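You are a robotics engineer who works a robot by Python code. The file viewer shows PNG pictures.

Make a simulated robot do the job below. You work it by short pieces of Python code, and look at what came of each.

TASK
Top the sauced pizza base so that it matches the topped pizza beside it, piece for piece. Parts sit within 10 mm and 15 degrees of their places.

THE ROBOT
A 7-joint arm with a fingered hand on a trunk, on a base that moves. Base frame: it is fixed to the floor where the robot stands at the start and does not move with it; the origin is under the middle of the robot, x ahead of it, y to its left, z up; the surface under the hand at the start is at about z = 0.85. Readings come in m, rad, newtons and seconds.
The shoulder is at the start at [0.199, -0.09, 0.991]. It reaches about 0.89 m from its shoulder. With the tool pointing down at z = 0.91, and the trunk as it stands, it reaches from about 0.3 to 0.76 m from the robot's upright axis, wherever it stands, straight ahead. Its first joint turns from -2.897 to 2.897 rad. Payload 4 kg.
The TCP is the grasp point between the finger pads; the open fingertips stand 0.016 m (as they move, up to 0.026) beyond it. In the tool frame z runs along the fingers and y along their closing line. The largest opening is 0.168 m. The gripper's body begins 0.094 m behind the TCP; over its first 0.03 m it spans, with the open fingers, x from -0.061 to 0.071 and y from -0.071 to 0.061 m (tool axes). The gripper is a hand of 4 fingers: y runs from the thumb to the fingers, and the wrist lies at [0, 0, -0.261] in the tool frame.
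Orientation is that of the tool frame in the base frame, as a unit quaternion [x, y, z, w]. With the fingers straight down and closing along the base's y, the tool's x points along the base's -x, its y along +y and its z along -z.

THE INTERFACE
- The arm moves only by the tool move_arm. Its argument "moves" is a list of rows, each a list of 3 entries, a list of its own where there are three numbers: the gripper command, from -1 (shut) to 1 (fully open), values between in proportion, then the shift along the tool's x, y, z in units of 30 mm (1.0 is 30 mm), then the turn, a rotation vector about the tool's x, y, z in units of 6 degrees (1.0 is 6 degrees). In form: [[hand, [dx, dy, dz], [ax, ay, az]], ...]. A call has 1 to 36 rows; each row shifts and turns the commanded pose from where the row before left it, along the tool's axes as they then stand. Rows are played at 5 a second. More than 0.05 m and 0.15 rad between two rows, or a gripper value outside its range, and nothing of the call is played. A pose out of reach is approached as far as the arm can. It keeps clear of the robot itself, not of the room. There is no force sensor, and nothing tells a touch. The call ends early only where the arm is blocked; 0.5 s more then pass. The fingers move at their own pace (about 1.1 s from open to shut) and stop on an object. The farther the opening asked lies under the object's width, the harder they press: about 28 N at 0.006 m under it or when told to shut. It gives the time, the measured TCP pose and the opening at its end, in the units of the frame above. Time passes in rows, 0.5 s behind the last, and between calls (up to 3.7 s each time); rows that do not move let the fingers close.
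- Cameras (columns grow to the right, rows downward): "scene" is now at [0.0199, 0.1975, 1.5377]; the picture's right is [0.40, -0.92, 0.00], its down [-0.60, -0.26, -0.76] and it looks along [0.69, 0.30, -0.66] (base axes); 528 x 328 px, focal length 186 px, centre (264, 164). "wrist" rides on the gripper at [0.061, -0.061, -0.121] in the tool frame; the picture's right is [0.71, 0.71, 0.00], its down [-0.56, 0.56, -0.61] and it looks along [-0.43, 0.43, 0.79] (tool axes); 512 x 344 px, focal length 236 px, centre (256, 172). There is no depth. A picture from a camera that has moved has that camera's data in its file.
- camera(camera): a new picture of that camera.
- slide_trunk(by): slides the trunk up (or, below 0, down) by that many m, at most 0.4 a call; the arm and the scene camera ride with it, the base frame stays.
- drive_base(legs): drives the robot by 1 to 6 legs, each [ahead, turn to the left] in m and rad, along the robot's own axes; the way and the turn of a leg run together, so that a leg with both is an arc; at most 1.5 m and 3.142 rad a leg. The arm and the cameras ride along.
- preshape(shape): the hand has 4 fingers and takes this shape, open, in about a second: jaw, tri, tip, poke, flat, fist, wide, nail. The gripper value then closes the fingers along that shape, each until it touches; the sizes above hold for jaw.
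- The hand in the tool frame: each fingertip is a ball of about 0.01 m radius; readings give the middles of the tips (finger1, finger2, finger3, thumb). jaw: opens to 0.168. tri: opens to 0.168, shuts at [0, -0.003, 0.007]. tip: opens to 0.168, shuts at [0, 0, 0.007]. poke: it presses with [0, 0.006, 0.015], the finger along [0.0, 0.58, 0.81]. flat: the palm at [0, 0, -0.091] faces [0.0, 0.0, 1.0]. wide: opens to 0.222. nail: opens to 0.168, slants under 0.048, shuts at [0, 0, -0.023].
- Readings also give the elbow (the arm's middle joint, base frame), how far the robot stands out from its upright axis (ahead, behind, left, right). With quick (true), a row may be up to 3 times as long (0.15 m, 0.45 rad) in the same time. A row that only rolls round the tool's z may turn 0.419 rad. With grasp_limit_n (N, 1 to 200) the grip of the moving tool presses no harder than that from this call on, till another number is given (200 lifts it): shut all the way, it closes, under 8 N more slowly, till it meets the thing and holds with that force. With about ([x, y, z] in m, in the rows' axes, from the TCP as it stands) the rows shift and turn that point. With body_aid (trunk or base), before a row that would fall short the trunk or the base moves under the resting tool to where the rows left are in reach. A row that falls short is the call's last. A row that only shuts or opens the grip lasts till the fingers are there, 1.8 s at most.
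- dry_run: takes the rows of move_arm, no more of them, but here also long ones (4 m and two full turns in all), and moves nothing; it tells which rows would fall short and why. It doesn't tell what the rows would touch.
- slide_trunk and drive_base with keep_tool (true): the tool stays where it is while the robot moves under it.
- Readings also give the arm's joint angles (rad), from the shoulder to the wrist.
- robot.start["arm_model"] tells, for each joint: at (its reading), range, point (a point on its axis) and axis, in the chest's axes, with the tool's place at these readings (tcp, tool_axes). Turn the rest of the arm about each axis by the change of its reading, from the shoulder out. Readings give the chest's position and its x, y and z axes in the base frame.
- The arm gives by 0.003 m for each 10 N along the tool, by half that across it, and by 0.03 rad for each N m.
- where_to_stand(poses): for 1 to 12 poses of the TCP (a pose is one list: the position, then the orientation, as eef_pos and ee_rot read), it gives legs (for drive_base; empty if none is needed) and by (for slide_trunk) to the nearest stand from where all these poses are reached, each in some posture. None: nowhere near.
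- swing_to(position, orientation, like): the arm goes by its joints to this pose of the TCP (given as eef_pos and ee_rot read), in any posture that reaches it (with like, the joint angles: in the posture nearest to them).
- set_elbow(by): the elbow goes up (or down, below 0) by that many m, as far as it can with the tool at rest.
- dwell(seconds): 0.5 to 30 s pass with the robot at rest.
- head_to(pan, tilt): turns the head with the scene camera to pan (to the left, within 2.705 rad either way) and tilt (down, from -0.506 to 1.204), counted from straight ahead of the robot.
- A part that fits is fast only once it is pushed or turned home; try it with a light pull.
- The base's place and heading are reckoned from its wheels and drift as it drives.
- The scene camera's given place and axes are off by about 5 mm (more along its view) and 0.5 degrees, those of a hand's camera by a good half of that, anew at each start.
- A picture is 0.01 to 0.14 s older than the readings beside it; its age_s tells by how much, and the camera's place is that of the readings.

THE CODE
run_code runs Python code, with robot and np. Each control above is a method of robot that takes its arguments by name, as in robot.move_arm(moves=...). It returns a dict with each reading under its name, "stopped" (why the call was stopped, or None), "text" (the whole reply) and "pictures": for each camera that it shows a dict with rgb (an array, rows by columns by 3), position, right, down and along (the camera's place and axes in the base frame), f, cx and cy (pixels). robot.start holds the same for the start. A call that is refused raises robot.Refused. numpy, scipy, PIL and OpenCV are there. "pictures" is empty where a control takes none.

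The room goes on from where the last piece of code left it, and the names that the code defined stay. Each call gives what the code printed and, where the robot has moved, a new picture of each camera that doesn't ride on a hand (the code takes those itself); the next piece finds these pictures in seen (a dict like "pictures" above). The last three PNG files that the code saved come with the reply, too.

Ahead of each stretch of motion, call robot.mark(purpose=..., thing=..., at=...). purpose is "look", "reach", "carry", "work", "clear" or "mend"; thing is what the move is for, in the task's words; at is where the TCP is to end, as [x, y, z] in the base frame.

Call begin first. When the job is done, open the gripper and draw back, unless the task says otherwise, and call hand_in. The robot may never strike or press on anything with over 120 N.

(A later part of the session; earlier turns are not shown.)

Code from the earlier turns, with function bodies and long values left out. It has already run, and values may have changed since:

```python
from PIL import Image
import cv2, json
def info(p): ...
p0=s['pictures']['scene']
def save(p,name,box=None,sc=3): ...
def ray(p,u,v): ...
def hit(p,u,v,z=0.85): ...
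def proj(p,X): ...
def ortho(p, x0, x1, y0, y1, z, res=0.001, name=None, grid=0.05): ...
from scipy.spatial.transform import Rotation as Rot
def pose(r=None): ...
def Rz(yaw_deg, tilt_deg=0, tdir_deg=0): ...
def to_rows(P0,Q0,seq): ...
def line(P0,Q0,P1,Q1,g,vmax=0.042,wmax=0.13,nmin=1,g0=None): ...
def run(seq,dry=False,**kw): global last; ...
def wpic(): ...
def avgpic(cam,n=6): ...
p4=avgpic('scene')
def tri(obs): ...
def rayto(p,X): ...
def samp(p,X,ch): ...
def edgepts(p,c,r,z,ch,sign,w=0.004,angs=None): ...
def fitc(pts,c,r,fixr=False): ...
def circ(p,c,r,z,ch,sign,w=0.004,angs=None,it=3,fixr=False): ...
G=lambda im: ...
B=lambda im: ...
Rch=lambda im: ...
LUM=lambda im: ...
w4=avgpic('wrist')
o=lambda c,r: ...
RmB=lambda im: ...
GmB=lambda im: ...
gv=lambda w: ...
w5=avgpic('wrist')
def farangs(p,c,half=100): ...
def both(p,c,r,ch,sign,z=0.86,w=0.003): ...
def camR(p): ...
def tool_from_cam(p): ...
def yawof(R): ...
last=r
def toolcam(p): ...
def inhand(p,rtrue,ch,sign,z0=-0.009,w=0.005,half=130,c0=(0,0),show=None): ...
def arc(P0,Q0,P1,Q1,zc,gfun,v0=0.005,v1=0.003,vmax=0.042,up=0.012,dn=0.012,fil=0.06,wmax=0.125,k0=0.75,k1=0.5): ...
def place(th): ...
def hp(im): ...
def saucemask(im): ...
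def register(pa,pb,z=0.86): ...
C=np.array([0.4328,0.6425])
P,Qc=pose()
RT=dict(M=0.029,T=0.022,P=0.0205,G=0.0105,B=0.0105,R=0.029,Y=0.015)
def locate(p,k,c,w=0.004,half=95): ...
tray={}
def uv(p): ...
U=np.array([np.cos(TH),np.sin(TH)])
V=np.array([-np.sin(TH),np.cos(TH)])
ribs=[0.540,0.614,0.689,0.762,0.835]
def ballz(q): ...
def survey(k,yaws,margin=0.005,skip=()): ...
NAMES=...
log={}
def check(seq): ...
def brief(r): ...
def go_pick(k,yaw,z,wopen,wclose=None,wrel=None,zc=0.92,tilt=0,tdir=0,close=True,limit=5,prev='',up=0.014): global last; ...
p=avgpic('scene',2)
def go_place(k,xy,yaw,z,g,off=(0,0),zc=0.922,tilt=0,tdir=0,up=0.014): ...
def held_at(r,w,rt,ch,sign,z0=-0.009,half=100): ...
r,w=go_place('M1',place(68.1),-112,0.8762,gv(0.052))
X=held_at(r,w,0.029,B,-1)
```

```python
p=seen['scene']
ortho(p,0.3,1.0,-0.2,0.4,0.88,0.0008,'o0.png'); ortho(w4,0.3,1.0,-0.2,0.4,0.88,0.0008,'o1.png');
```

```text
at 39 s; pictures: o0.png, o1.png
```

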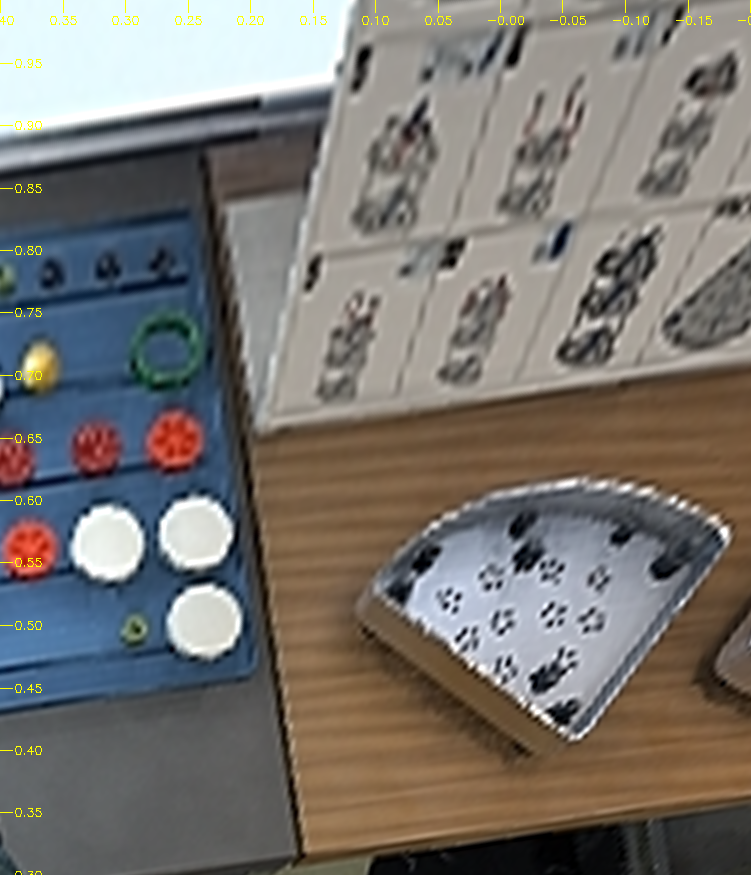

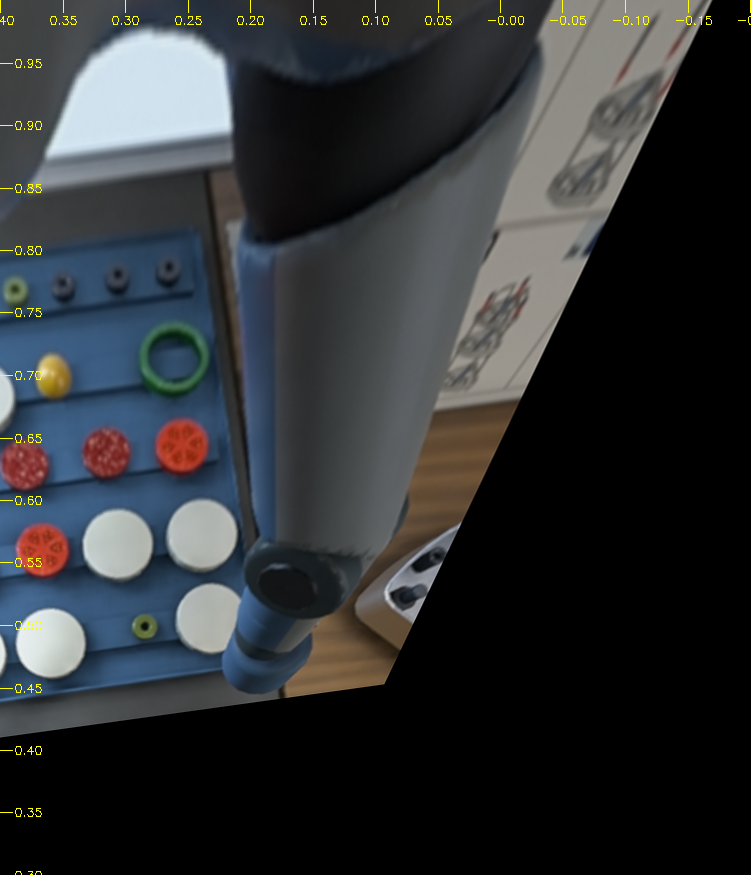

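```python
placed={'M2':place(128.1),'M1':place(68.1)}
tray.pop('M1')
c,q=locate(w5,'M3',tray['M3']); print('M3 in w5',c,q,tray['M3'])
r,w=go_pick('M3',-42,0.872,0.068,wrel=0.068)
print(inhand(w,0.029,Rch,-1,half=100))
for k in ['M4','M5','G1','T3']: print(k,tray[k],locate(w,k,tray[k]))
p=avgpic('scene',2); ortho(p,0.26,0.88,0.16,0.82,0.862,0.0007,'o0.png');
```

```text
M3 in w5 [0.5126 0.2253] 0.65 [0.5122 0.2248]
t 44.8 pos [0.5144 0.2258 0.8727] err mm [2.2 1.  0.7] rot err deg 0.50 open 0.053 stopped None q [0.077, 0.482, 0.026, 2.428, 0.007, 0.686, -1.243] chest z 1.0707
tips [[0.1151, -0.0006, -0.0066], [0.0001, 0.0355, 0.0076], [-0.115, 0.0, -0.0047], [-0.0005, -0.0353, 0.0069]]
(array([0.0008, 0.0001, 0.0081]), array([0.0004, 0.0005, 0.009 ]), np.float64(0.0292), np.float64(0.08))
M4 [0.575  0.3038] (array([0.5744, 0.3008]), 0.29)
M5 [0.5836 0.2323] (array([0.5844, 0.2335]), 1.0)
G1 [0.5047 0.2813] (array([0.5053, 0.2817]), 0.98)
T3 [0.6594 0.2492] (array([0.6617, 0.2503]), 0.15)
noise 1.0665784647718364
at 45 s; pictures: scene, w0.png, o0.png
```

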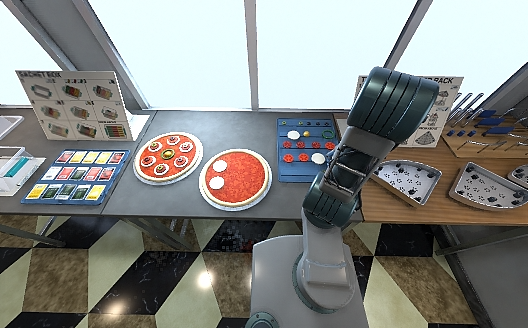

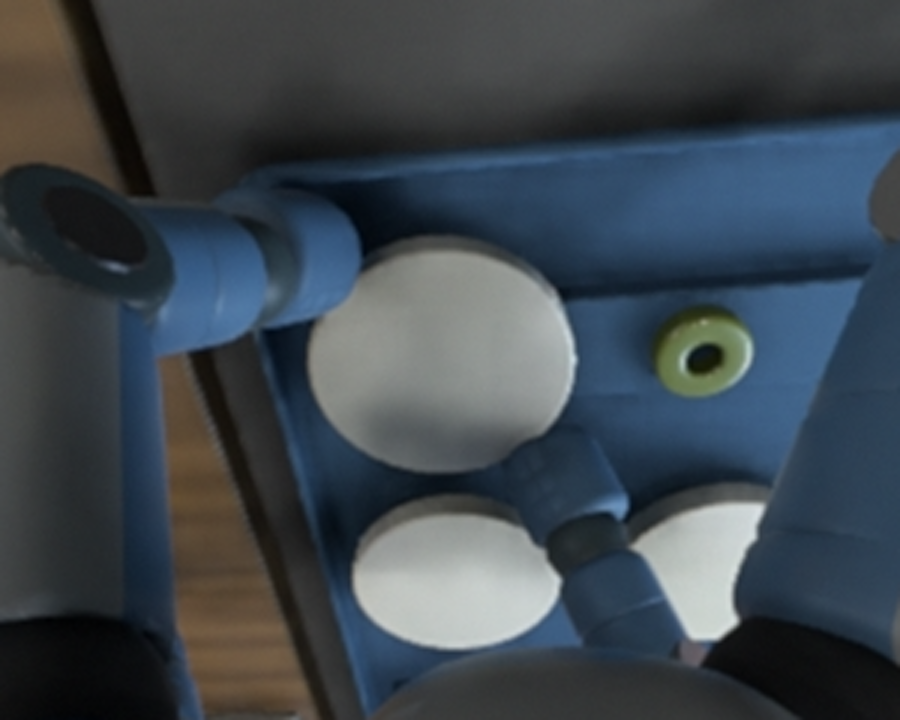

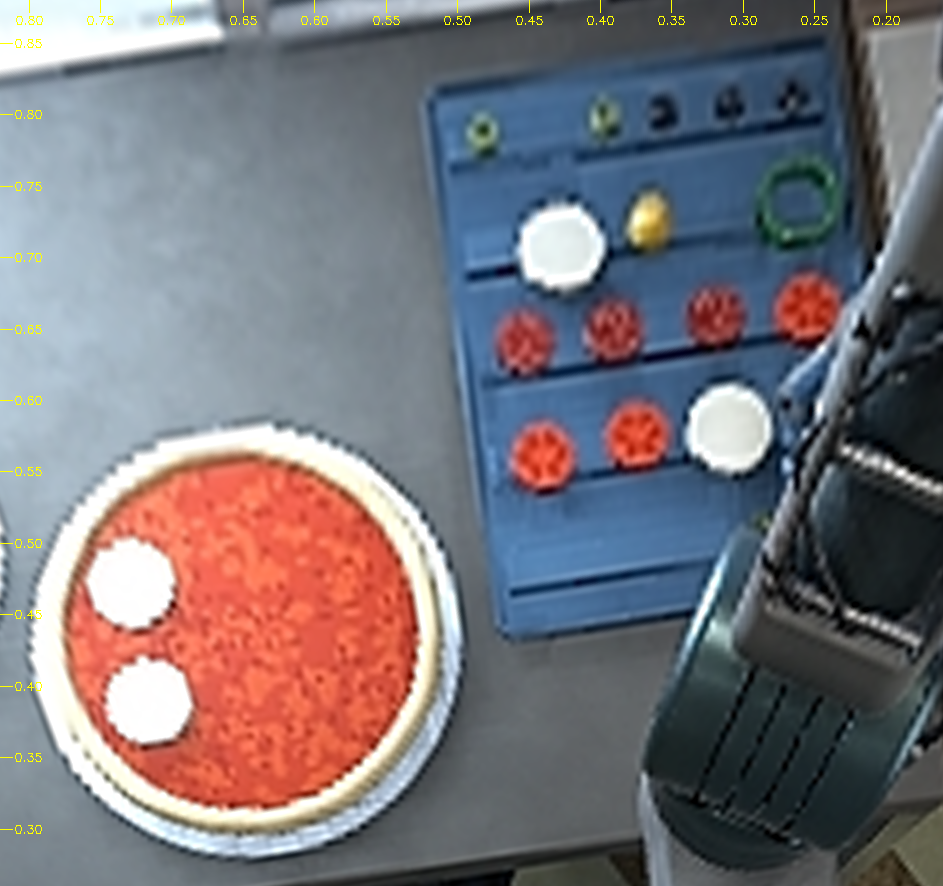

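```python
KEY='fingertips at the last pose, as now bent (base frame)'
def drytips(d):
    o_=robot.dry_run(moves=[[-1,[float(x)/0.03 for x in d],[0,0,0]]]); return np.array(o_[KEY]) if KEY in o_ else o_['text']
def cmdpose():
    t0=drytips([0,0,0]); ax=[]
    for e in np.eye(3):
        ax.append((drytips(e*3)-drytips(-e*3)).mean(0)/6)
    R=Rot.from_matrix(np.array(ax).T); ft=np.array(last['fingertips'])
    return (t0-R.apply(ft)).mean(0),R
try:
    a,b=cmdpose(); print(a,yawof(b))
except Exception as ex: print(ex, drytips([3,0,0]))
P,Qc=pose(); print(P,yawof(Qc)); a,b=tool_from_cam(w); print(a,yawof(b)); print('target',tray['M3'])
```

```text
Traceback (most recent call last):
  File "code30", line 13, in <module>
    except Exception as ex: print(ex, drytips([3,0,0]))
                                      ~~~~~~~^^^^^^^^^
  File "code30", line 4, in drytips
    o_=robot.dry_run(moves=[[-1,[float(x)/0.03 for x in d],[0,0,0]]]); return np.array(o_[KEY]) if KEY in o_ else o_['text']
Refused: 100.0 is not a number from -50 to 50
at 45 s; pictures: scene
```

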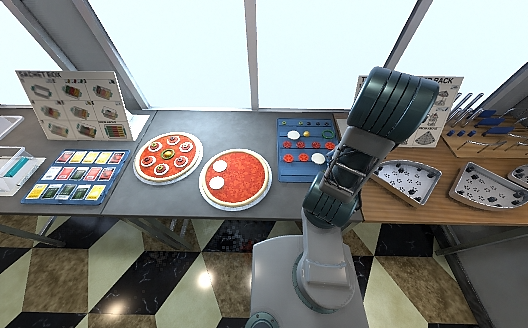

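```python
def cmdpose(L=1.2):
    t0=drytips([0,0,0]); ax=[]
    for e in np.eye(3):
        ax.append((drytips(e*L)-drytips(-e*L)).mean(0)/(2*L))
    R=Rot.from_matrix(np.array(ax).T); ft=np.array(last['fingertips'])
    return (t0-R.apply(ft)).mean(0),R
try:
    a,b=cmdpose(); print(a,yawof(b))
except Exception as ex: print(ex, drytips([1,0,0]))
P,Qc=pose(); print(P,yawof(Qc)); a,b=tool_from_cam(w); print(a,yawof(b)); print('target',tray['M3'])
```

```text
[0.51225994 0.22562622 0.87204975] [-4.000e-02 -1.300e-01 -4.187e+01]
[0.5144 0.2258 0.8727] [ -0.39  -0.27 -41.84]
[0.51239754 0.22475959 0.87300448] [ -0.37  -0.18 -42.02]
target [0.5122 0.2248]
at 45 s; pictures: scene
```

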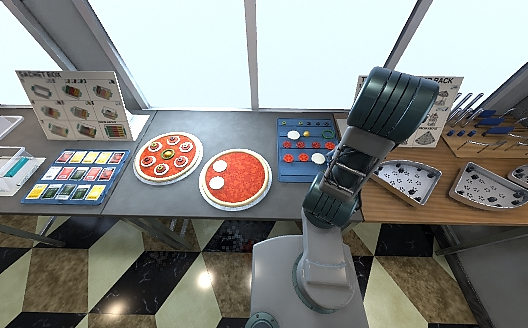

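```python
_cache={}
def pose(r=None):
    if r is not None: return np.array(r['eef_pos'],float),Rot.from_quat(r['ee_rot'])
    key=last['time_s']
    if key not in _cache: _cache[key]=cmdpose()
    return _cache[key]
pz={}  # pieces on the base: name -> (xy, r, ztop)
pz['M2']=(place(128.1),0.029,0.867); pz['M1']=(place(68.1),0.029,0.867)
def psurvey(xy,r_,z,yaws,rel=0.005):
    def gap(q,zc):
        g=[]
        for n,(c,rr,zt) in pz.items():
            dr=max(0,np.linalg.norm(q-c)-rr); dz=max(0,zc-zt); g.append((np.hypot(dr,dz)-0.01,n))
        g.append((np.hypot(np.linalg.norm(q-C)-0.131,zc-0.861)-0.009-0.01,'crust'))
        return min(g)
    for yw in yaws:
        ph=np.radians(yw+90); e=np.array([np.cos(ph),np.sin(ph)]); f=np.array([-e[1],e[0]])
        a=min(gap(xy+s*e*rr,z-0.0065) for s in(1,-1) for rr in(r_+0.007,r_+0.0085+rel))
        b=min(gap(xy+s*f*rr,z-zz) for s in(1,-1) for rr,zz in((0.102,0.0025),(0.115,-0.006),(0.124,-0.013)))
        print(yw,'tips %.1f %s side %.1f %s'%(a[0]*1000,a[1],b[0]*1000,b[1]))
psurvey(place(188.1),0.029,0.878,range(-42,20,10)); print()
psurvey(place(8.1),0.029,0.878,range(-42,20,10))
```

```text
-42 tips -2.5 crust side 20.1 crust
-32 tips 0.5 crust side 25.9 crust
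-22 tips 1.9 M2 side 30.4 crust
-12 tips 3.1 M2 side 33.7 crust
-2 tips 6.6 M2 side 35.7 crust
8 tips 11.8 M2 side 36.4 M1
18 tips 14.6 crust side 19.2 M1

-42 tips -2.5 crust side -1.5 M1
-32 tips 0.5 crust side 1.8 M1
-22 tips 4.4 crust side 4.6 M2
-12 tips 9.1 crust side 8.2 M2
-2 tips 14.5 crust side 18.9 M2
8 tips 11.9 M1 side 36.0 M2
18 tips 6.6 M1 side 35.8 crust
at 45 s; pictures: none, as the robot has not moved
```

```python
tray.pop('M3')
r,w=go_place('M3',place(188.1),4,0.8775,-1,off=(0.0005,0))
X=held_at(r,w,0.029,B,-1); print(X,np.round((X[:2]-place(188.1))*1000,1))
a,b=pose(); print('cmd',a,yawof(b))
```

```text
t 48.6 pos [0.3514 0.6299 0.8782] err mm [-0.2 -1.   0.7] rot err deg 0.42 open 0.0529 stopped None q [-1.332, 0.894, 0.072, 2.347, -0.009, 0.724, -1.037] chest z 1.0706
tips [[0.1031, 0.0002, 0.0017], [0.0001, 0.0355, 0.0076], [-0.1062, 0.0005, 0.0008], [0.0002, -0.0349, 0.0061]]
in hand [0.0003 0.0004 0.0081] r 0.0292 e 0.08
[0.35107408 0.6299633  0.86939184] [-0.  -0.9]
cmd [0.35157564 0.63037528 0.87805005] [0.02 0.01 4.02]
at 49 s; pictures: scene, w0.png
```

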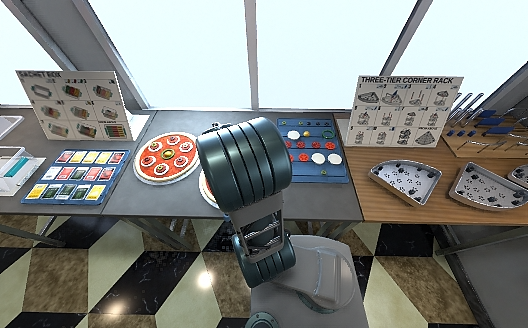

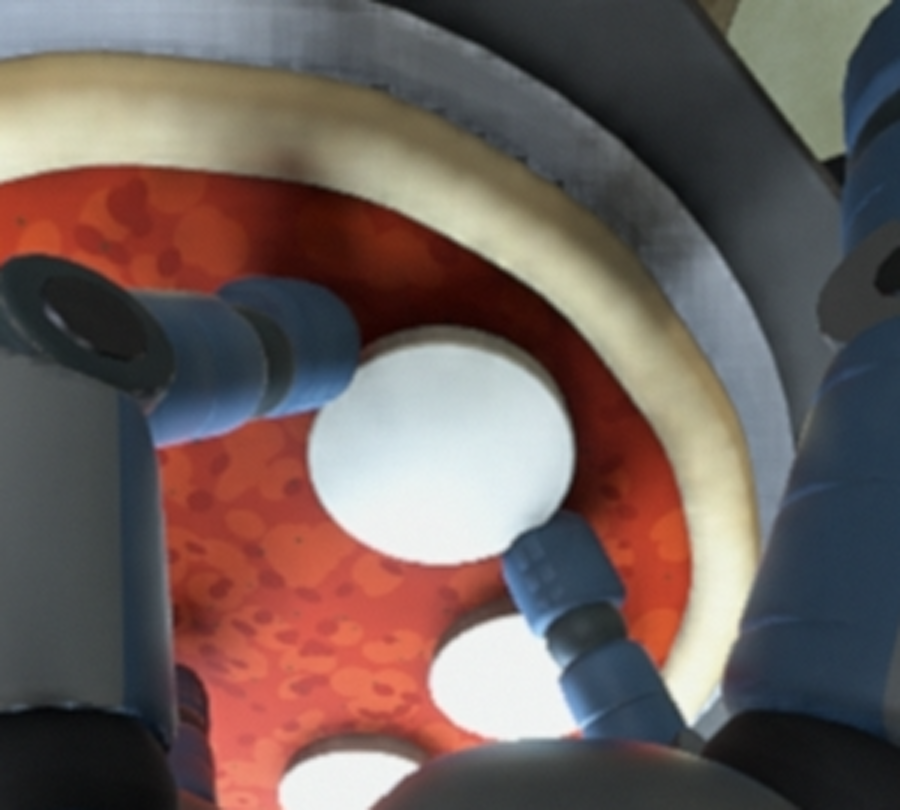

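```python
def crop(p,box,sc,name):
    im=cv2.resize(p['rgb'][box[1]:box[3],box[0]:box[2]],None,fx=sc,fy=sc,interpolation=cv2.INTER_CUBIC)
    for x in range((box[0]+9)//10*10,box[2],10):
        c=int((x-box[0]+0.5)*sc); cv2.line(im,(c,0),(c,10),(255,0,0),1); cv2.putText(im,str(x),(c-12,22),0,0.4,(255,0,0),1)
    for y in range((box[1]+9)//10*10,box[3],10):
        c=int((y-box[1]+0.5)*sc); cv2.line(im,(0,c),(10,c),(255,0,0),1); cv2.putText(im,str(y),(12,c+4),0,0.4,(255,0,0),1)
    Image.fromarray(im).save(name)
crop(p4,(310,60,480,170),8,'o0.png'); crop(p0,(320,90,450,220),7,'o1.png'); crop(p0,(75,80,180,165),9,'w1.png')
```

```text
at 49 s; pictures: o0.png, o1.png, w1.png
```

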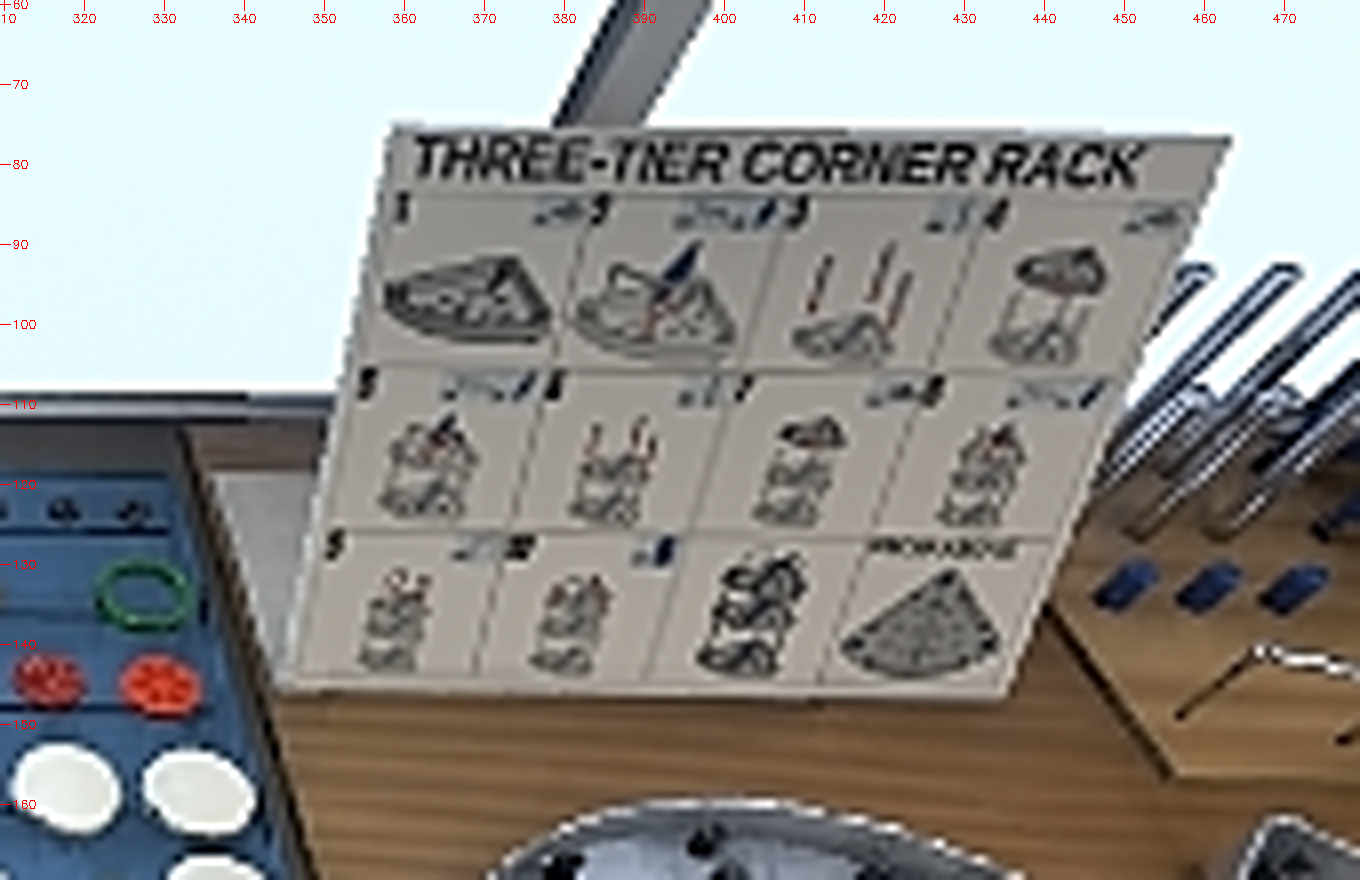

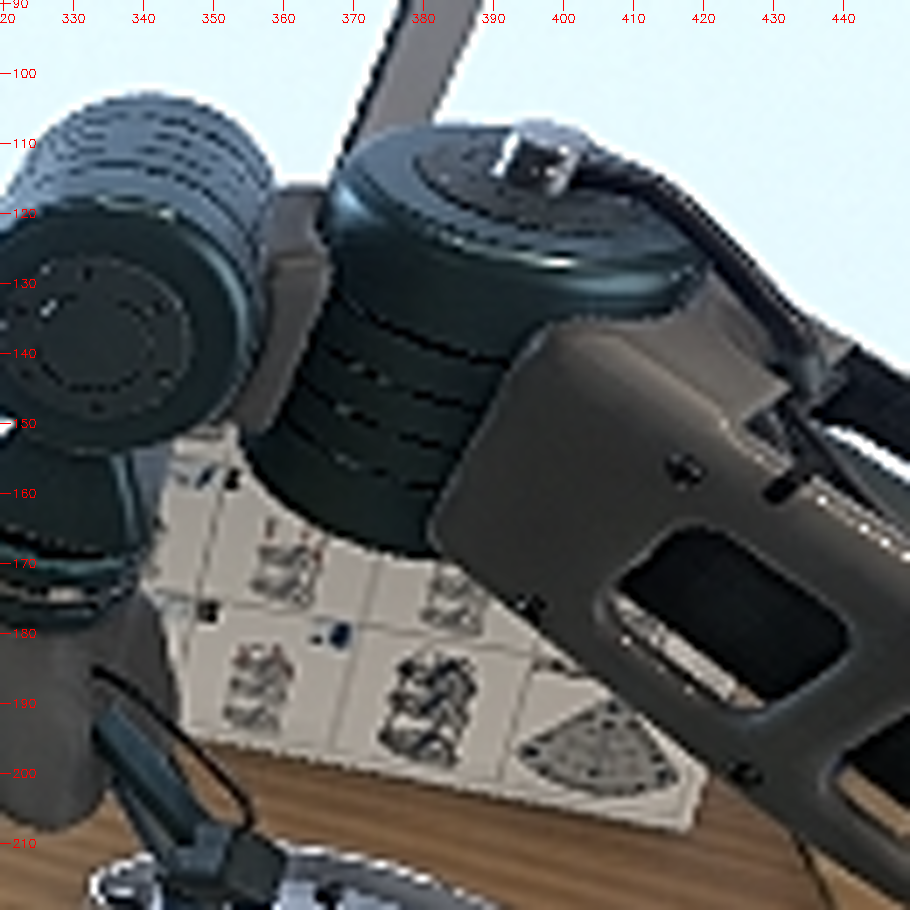

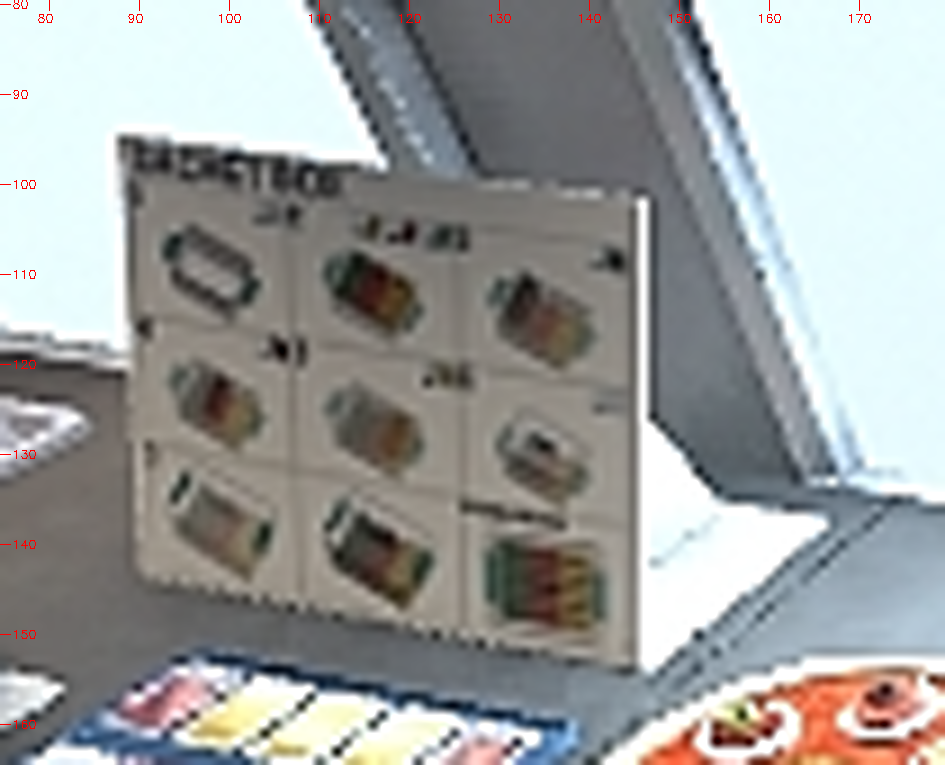

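```python
SO=np.array([0.0055,0.0053,0])
def uvz(X): return np.round([X[:2]@U,X[:2]@V,X[2]],3)
BL=hit(p4,345.5,146,0.853)-SO; BR=hit(p4,435,147,0.853)-SO; FL=hit(p4,335.5,118.5,0.855)-SO
print(uvz(BL),uvz(BR),uvz(FL),np.linalg.norm(BL-BR))
for z in (1.08,1.10,1.12,1.14):
    a=hit(p4,358,75,z)-SO;b=hit(p4,463.5,76.5,z)-SO; print(z,uvz(a),uvz(b),round(np.linalg.norm(a-b),3))
# left edge as seen by the wrist camera
for (u_,v_) in [(0,175),(40,175),(45,176)]: print(uvz(hit(w4,u_,v_,0.853)))
```

```text
[0.692 0.076 0.853] [ 0.694 -0.343  0.853] [0.883 0.084 0.855] 0.41934159683884087
1.08 [0.907 0.051 1.08 ] [ 0.904 -0.407  1.08 ] 0.457
1.1 [0.871 0.069 1.1  ] [ 0.867 -0.367  1.1  ] 0.436
1.12 [0.834 0.087 1.12 ] [ 0.831 -0.328  1.12 ] 0.416
1.14 [0.797 0.105 1.14 ] [ 0.794 -0.289  1.14 ] 0.395
[ 0.698 -0.152  0.853]
[ 0.698 -0.085  0.853]
[ 0.7   -0.078  0.853]
at 49 s; pictures: none, as the robot has not moved
```

```python
pz['M3']=(place(188.1),0.029,0.867)
tray['M5']=np.array([0.5842,0.2331]); tray['G1']=np.array([0.5052,0.2816])
survey('M5',[-66,-62,-58,-54,-50])
r,w=go_pick('M5',-56,0.8715,0.068,wclose=0.052,wrel=0.068)
print(inhand(w,0.029,Rch,-1,half=100))
for k in ['M4','P3','T3','R']: print(k,tray[k],locate(w,k,tray[k]))
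p=avgpic('scene',2); ortho(p,0.26,0.88,0.16,0.82,0.862,0.0007,'o0.png');
```

```text
M5
   -66: z0.8698 tip 4 T3 side 0 M4
   -62: z0.8698 tip 6 T3 side 4 M4
   -58: z0.8698 tip 8 T3 side 9 M4
   -54: z0.8698 tip 10 T3 side 13 M4
   -50: z0.8698 tip 12 T3 side 12 G1
t 54.1 pos [0.5843 0.2339 0.871 ] err mm [ 0.1  0.8 -0.5] rot err deg 0.33 open 0.0559 stopped None q [-0.485, 1.129, 0.421, 1.868, 0.002, 0.85, -1.086] chest z 1.0679
tips [[0.1233, -0.0006, -0.0124], [0.0004, 0.0368, 0.0058], [-0.1226, 0.0006, -0.0124], [0.0, -0.037, 0.0058]]
(array([ 0.0005, -0.0006,  0.0068]), array([-0.0005,  0.0004,  0.009 ]), np.float64(0.0295), np.float64(0.06))
M4 [0.575  0.3038] (array([0.576 , 0.3052]), 0.6)
P3 [0.6548 0.3133] (array([0.6556, 0.3131]), 0.35)
T3 [0.6594 0.2492] (array([0.6615, 0.2505]), 0.69)
R [0.7338 0.256 ] (array([0.7332, 0.2541]), 0.29)
noise 1.0653151696966208
at 54 s; pictures: scene, w0.png, o0.png
```

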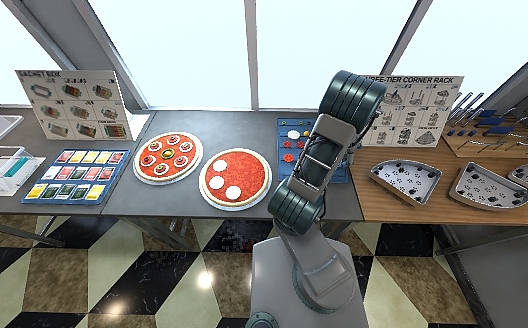

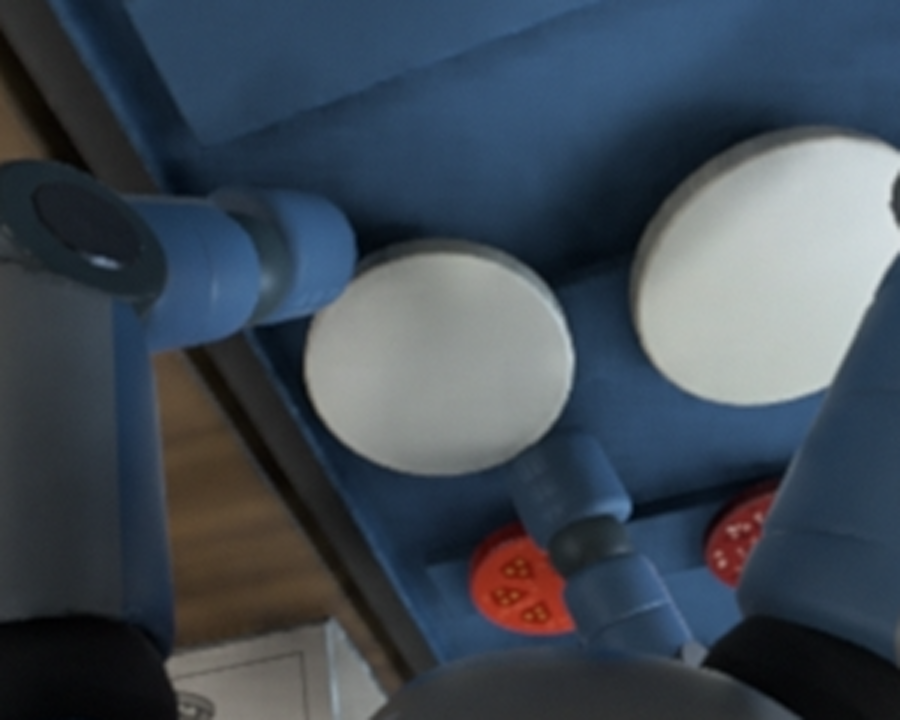

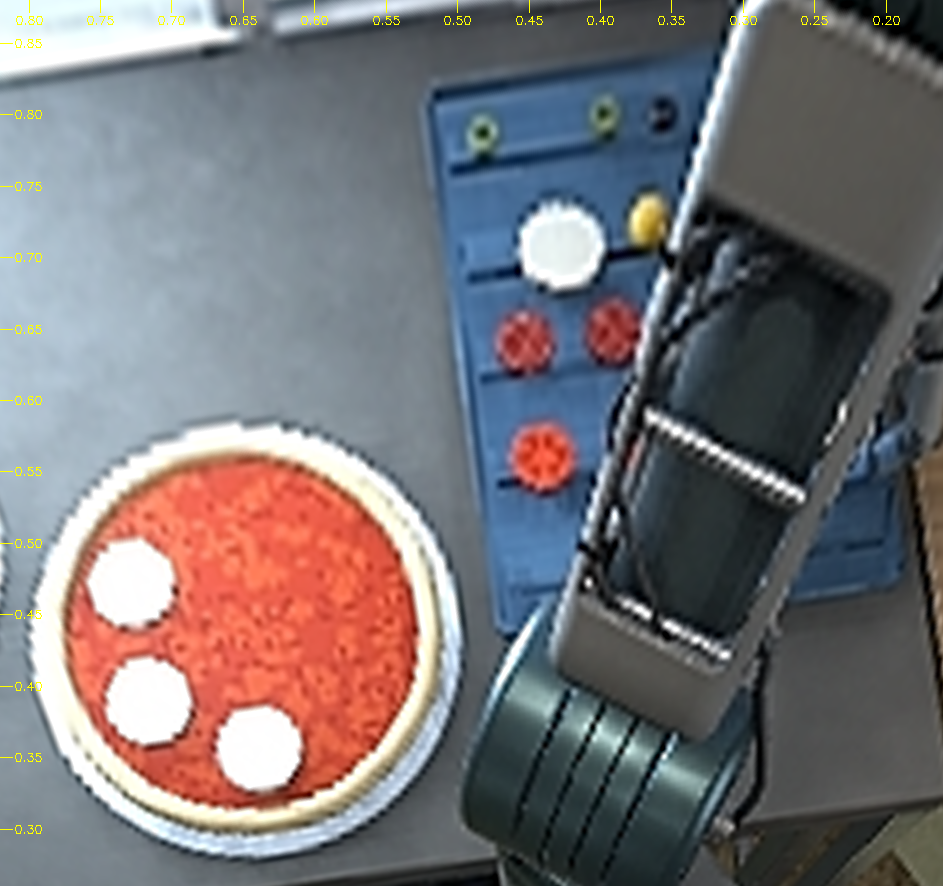

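```python
tray.pop('M5'); tray['M4']=np.array([0.5754,0.3044]); tray['T3']=np.array([0.6603,0.2498])
r,w=go_place('M5',place(8.1),0,0.8775,gv(0.052),off=(0.0003,0))
X=held_at(r,w,0.029,B,-1); print(X,np.round((X[:2]-place(8.1))*1000,1))
pz['M5']=(place(8.1),0.029,0.867)
survey('M4',range(-112,-40,8)); psurvey(place(308.1),0.029,0.878,range(-72,-30,10))
```

```text
t 58.1 pos [0.5135 0.6559 0.8845] err mm [-1.3  1.8  7. ] rot err deg 1.12 open 0.0531 stopped None q [-1.026, 0.656, 0.429, 1.817, 0.028, 0.899, -1.056] chest z 1.0723
tips [[0.1237, 0.0002, -0.0128], [0.0008, 0.035, 0.007], [-0.1241, 0.0007, -0.0132], [0.0002, -0.0332, 0.0064]]
in hand [ 0.0434 -0.0305 -0.0535] r 0.0557 e 0.97
[0.46974929 0.62544873 0.93749897] [-44.7 -28.7]
M4
   -112: z0.8698 tip 17 P3 side 4 P2
   -104: z0.8698 tip 12 P3 side 14 T2
   -96: z0.8698 tip 9 P3 side 4 T1
   -88: z0.8698 tip 7 P3 side -8 T1
   -80: z0.8698 tip 7 P3 side -13 T1
   -72: z0.8698 tip 9 P3 side -5 T1
   -64: z0.8698 tip 12 G1 side 9 T1
   -56: z0.8698 tip 14 G1 side 9 T3
   -48: z0.8698 tip 18 T2 side -5 T3
-72 tips 9.1 crust side 8.2 M1
-62 tips 14.5 crust side 18.9 M1
-52 tips 11.9 M5 side 16.8 M2
-42 tips 6.6 M5 side 19.2 M3
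-32 tips 3.1 M5 side 8.3 M3
at 58 s; pictures: scene, w0.png
```

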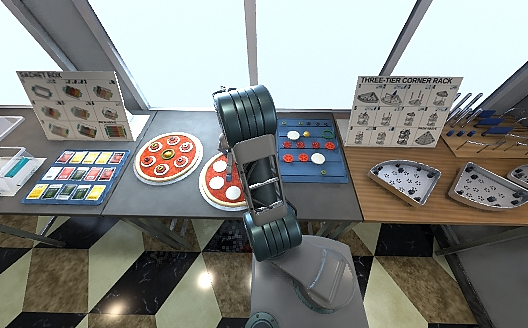

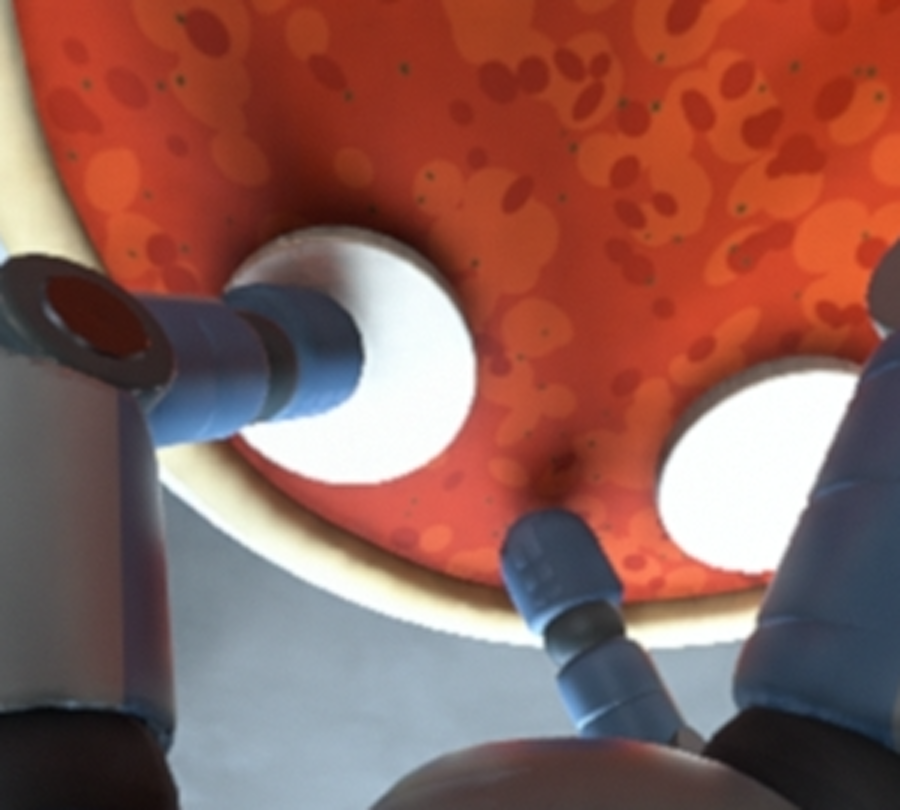

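```python
ortho(w,0.42,0.60,0.55,0.76,0.867,0.0002,'o0.png',grid=0.02);
print(circ(w,(0.515,0.627),0.029,0.867,B,-1,0.006,np.r_[np.arange(0,200,4)],it=4))
print(circ(w,place(68.1),0.029,0.867,B,-1,0.004,np.r_[np.arange(-110,20,4)],it=4,fixr=True),place(68.1),place(8.1))
a,b=pose(); print('cmd',a,yawof(b)); print(pose(r)[0],yawof(pose(r)[1]))
```

```text
(array([0.5165, 0.6267, 0.0283]), np.float64(0.09))
(array([0.4638, 0.7176, 0.029 ]), np.float64(0.18)) [0.46357149 0.71904649] [0.51447695 0.65412435]
cmd [0.51415    0.65457549 0.87809989] [0.01 0.   0.  ]
[0.5135 0.6559 0.8845] [-0.91 -0.46 -0.45]
at 58 s; pictures: scene, o0.png
```

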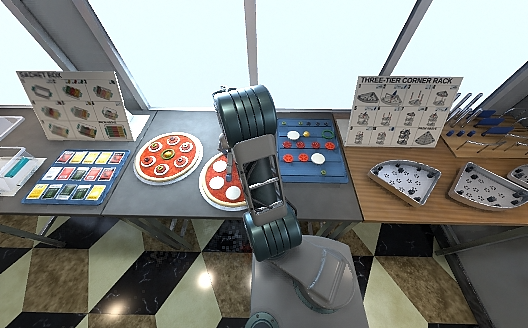

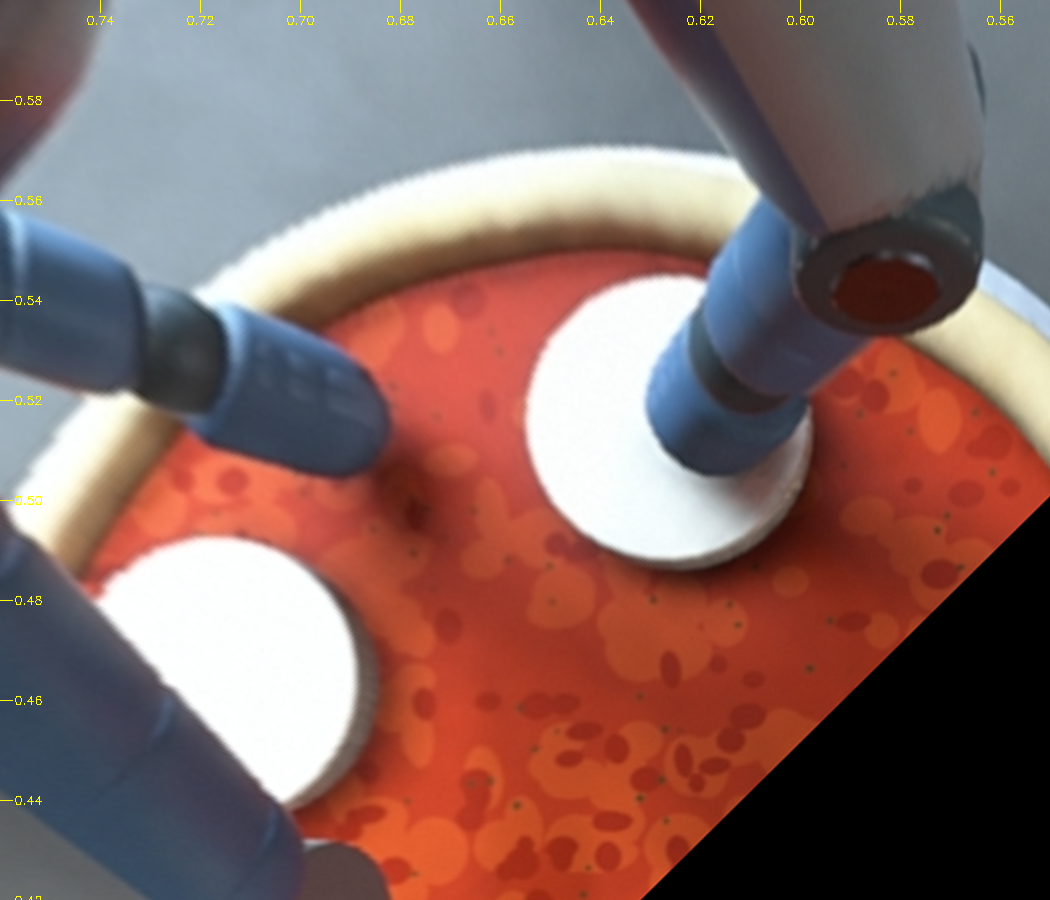

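```python
P,Qc=pose(); tg=np.array([0.5158,0.6265,0.8775])
seq=arc(P,Qc,tg,Rz(0),0.90,lambda h:gv(0.053 if h<0.02 else 0.069),up=0.016,dn=0.014,v0=0.006)
check(seq); print(len(seq))
robot.mark(purpose='mend',thing='mozzarella slice that slipped onto the sauce',at=tg.tolist())
r=run(seq+[seq[-1],(-1,seq[-1][1],seq[-1][2])],grasp_limit_n=5); brief(r)
w=wpic(); save(w,'w0.png',(110,0,410,270),3); print(held_at(r,w,0.029,B,-1))
```

```text
6
t 60.3 pos [0.5149 0.6258 0.8785] err mm [-0.9 -0.7  1. ] rot err deg 0.34 open 0.0509 stopped None q [-1.031, 0.745, 0.394, 1.888, 0.005, 0.857, -1.124] chest z 1.0701
tips [[0.1237, 0.0002, -0.0128], [0.0004, 0.0362, 0.0075], [-0.1241, 0.0007, -0.0132], [-0.0001, -0.0352, 0.0074]]
in hand [-0.0026  0.001   0.0132] r 0.0281 e 0.1
[0.51805646 0.62683758 0.86508085]
at 60 s; pictures: scene, w0.png
```

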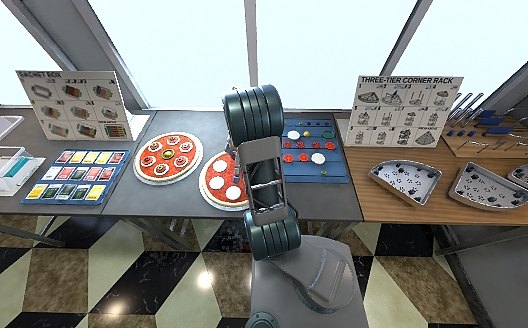

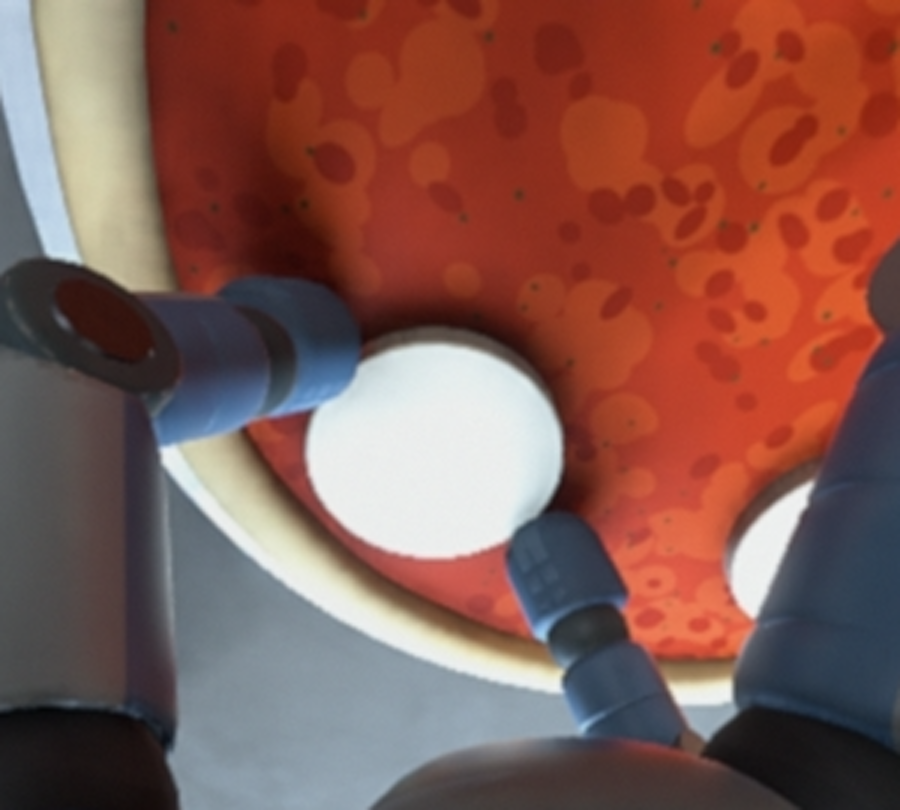

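```python
P,Qc=pose(); tg=np.array([place(8.1)[0]-0.0022,place(8.1)[1]-0.0005,0.878])
seq=arc(P,Qc,tg,Rz(0),0.8825,-1,up=0.002,dn=0.002,v0=0.004,vmax=0.01,fil=0.008); check(seq); print(len(seq))
robot.mark(purpose='mend',thing='mozzarella slice, to its place',at=tg.tolist())
r=run(seq); brief(r)
w=wpic(); save(w,'w0.png',(110,0,410,270),3); X=held_at(r,w,0.029,B,-1); print(X,np.round((X[:2]-place(8.1))*1000,1))
```

```text
5
t 61.9 pos [0.5115 0.6532 0.8785] err mm [-0.8 -0.4  0.5] rot err deg 0.34 open 0.0519 stopped None q [-1.047, 0.698, 0.429, 1.833, 0.005, 0.878, -1.061] chest z 1.07
tips [[0.106, 0.0002, 0.0011], [0.0008, 0.0357, 0.007], [-0.106, 0.0007, 0.0017], [-0.0001, -0.0335, 0.0071]]
in hand [-0.0025  0.0011  0.0132] r 0.0281 e 0.11
[0.51436146 0.65404425 0.86515388] [-0.1 -0.1]
at 62 s; pictures: scene, w0.png
```

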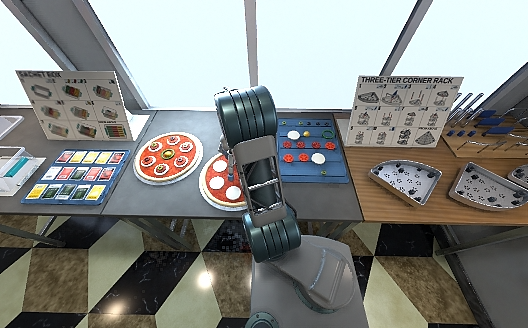

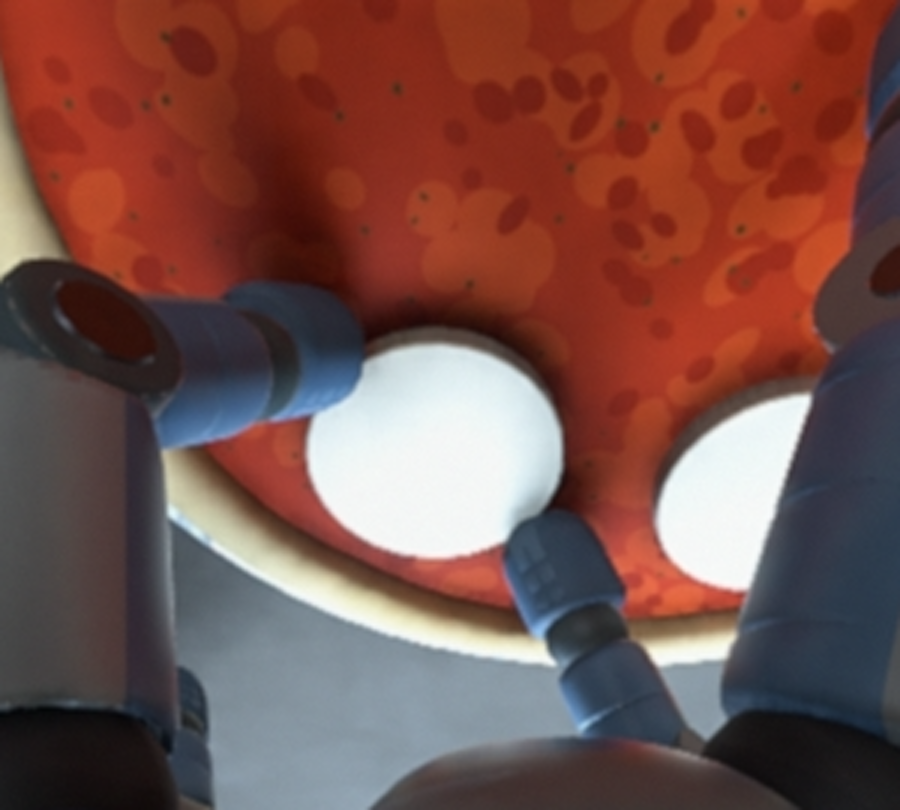

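```python
r,w=go_pick('M4',-60,0.8715,0.068,wrel=0.068)
print(inhand(w,0.029,Rch,-1,half=100))
for k in ['T2','P2','P3','T3']: print(k,tray[k],locate(w,k,tray[k]))
p=avgpic('scene',2); ortho(p,0.26,0.88,0.16,0.82,0.862,0.0007,'o0.png');
```

```text
t 67.4 pos [0.5753 0.3043 0.8707] err mm [-0.1 -0.1 -0.8] rot err deg 0.30 open 0.053 stopped None q [-0.613, 1.114, 0.37, 1.953, 0.003, 0.817, -0.871] chest z 1.07
tips [[0.1161, 0.0003, -0.0051], [-0.0004, 0.0373, 0.0067], [-0.1148, -0.0004, -0.0063], [0.0001, -0.0359, 0.0067]]
(array([ 0.0005, -0.0002,  0.0072]), array([-0.0003,  0.0006,  0.009 ]), np.float64(0.0294), np.float64(0.1))
T2 [0.5706 0.3678] (array([0.5703, 0.3656]), 0.19)
P2 [0.6445 0.3837] (array([0.6432, 0.3835]), 0.42)
P3 [0.6548 0.3133] (array([0.6543, 0.3141]), 0.6)
T3 [0.6603 0.2498] (array([0.659 , 0.2502]), 0.85)
noise 1.068668286820946
at 67 s; pictures: scene, w0.png, o0.png
```

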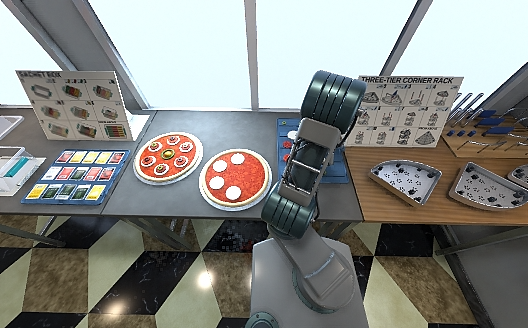

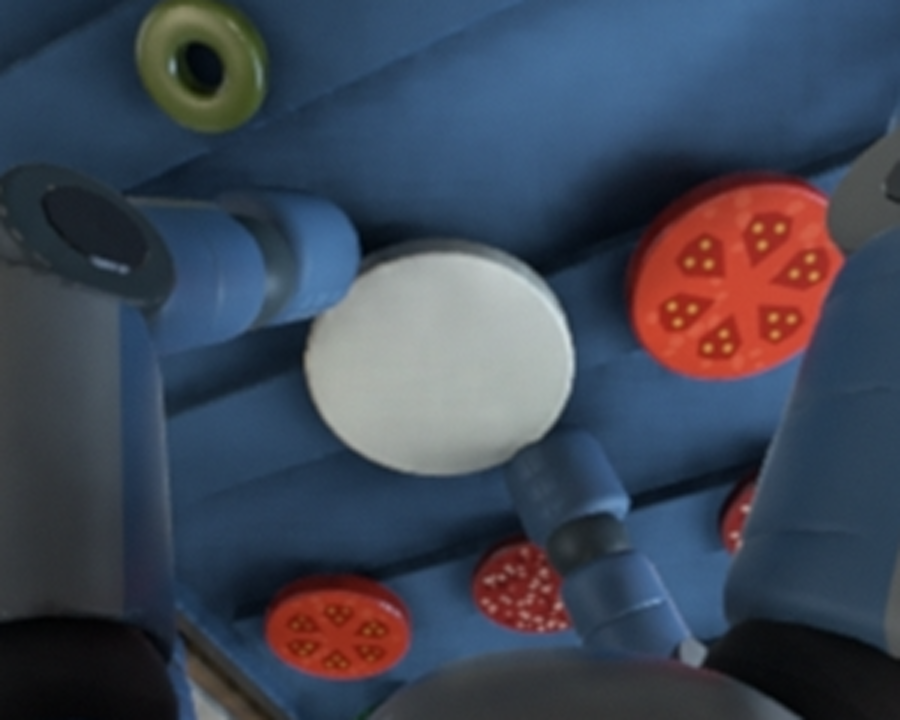

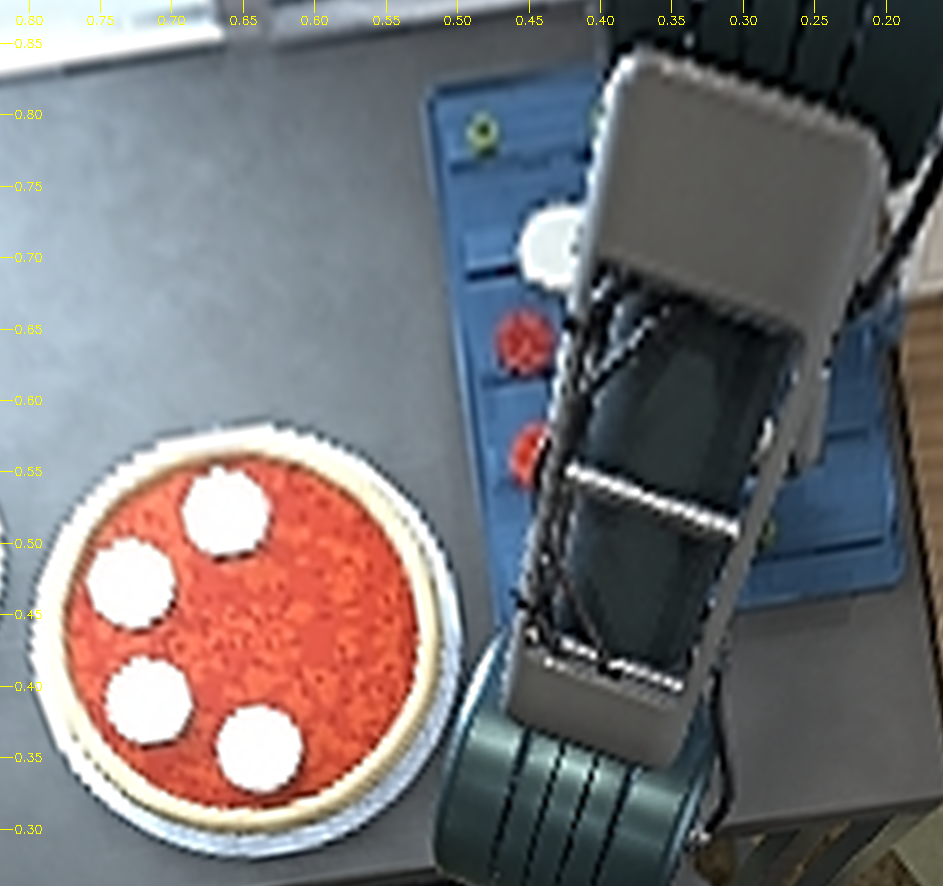

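```python
tray.pop('M4')
r,w=go_place('M4',place(308.1),-56,0.8778,-1,off=(0.0003,0))
X=held_at(r,w,0.029,B,-1); print(X,np.round((X[:2]-place(308.1))*1000,1))
pz['M4']=(place(308.1),0.029,0.866)
survey('M6',range(-94,-70,3),margin=0.0045); psurvey(place(248.1),0.029,0.878,range(-122,-90,5))
```

```text
t 70.5 pos [0.483  0.5783 0.8791] err mm [-0.9  1.   1.3] rot err deg 0.26 open 0.0532 stopped None q [-1.11, 0.946, 0.278, 2.068, -0.005, 0.796, -0.269] chest z 1.0703
tips [[0.1022, -0.0004, 0.0027], [-0.0004, 0.0373, 0.0067], [-0.1052, 0.0004, 0.0026], [0.0001, -0.0359, 0.0067]]
in hand [0.     0.0003 0.0077] r 0.0293 e 0.01
[0.48254127 0.57797959 0.87064219] [-1.2  0.4]
M6
   -94: z0.8698 tip 0 P1 side 7 P3
   -91: z0.8698 tip 2 P1 side 13 P3
   -88: z0.8698 tip 3 P1 side 17 Y
   -85: z0.8698 tip 5 P1 side 15 Y
   -82: z0.8698 tip 4 P2 side 14 Y
   -79: z0.8698 tip 2 P2 side 13 Y
   -76: z0.8698 tip 1 P2 side 12 Y
   -73: z0.8698 tip -1 P2 side 12 Y
-122 tips 6.6 M3 side 18.9 M5
-117 tips 9.0 M3 side 17.7 M1
-112 tips 11.8 M3 side 16.8 M1
-107 tips 9.4 M4 side 17.7 M1
-102 tips 6.9 M4 side 19.2 M2
-97 tips 5.0 M4 side 12.5 M2
-92 tips 3.5 M4 side 8.3 M2
at 70 s; pictures: scene, w0.png
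```

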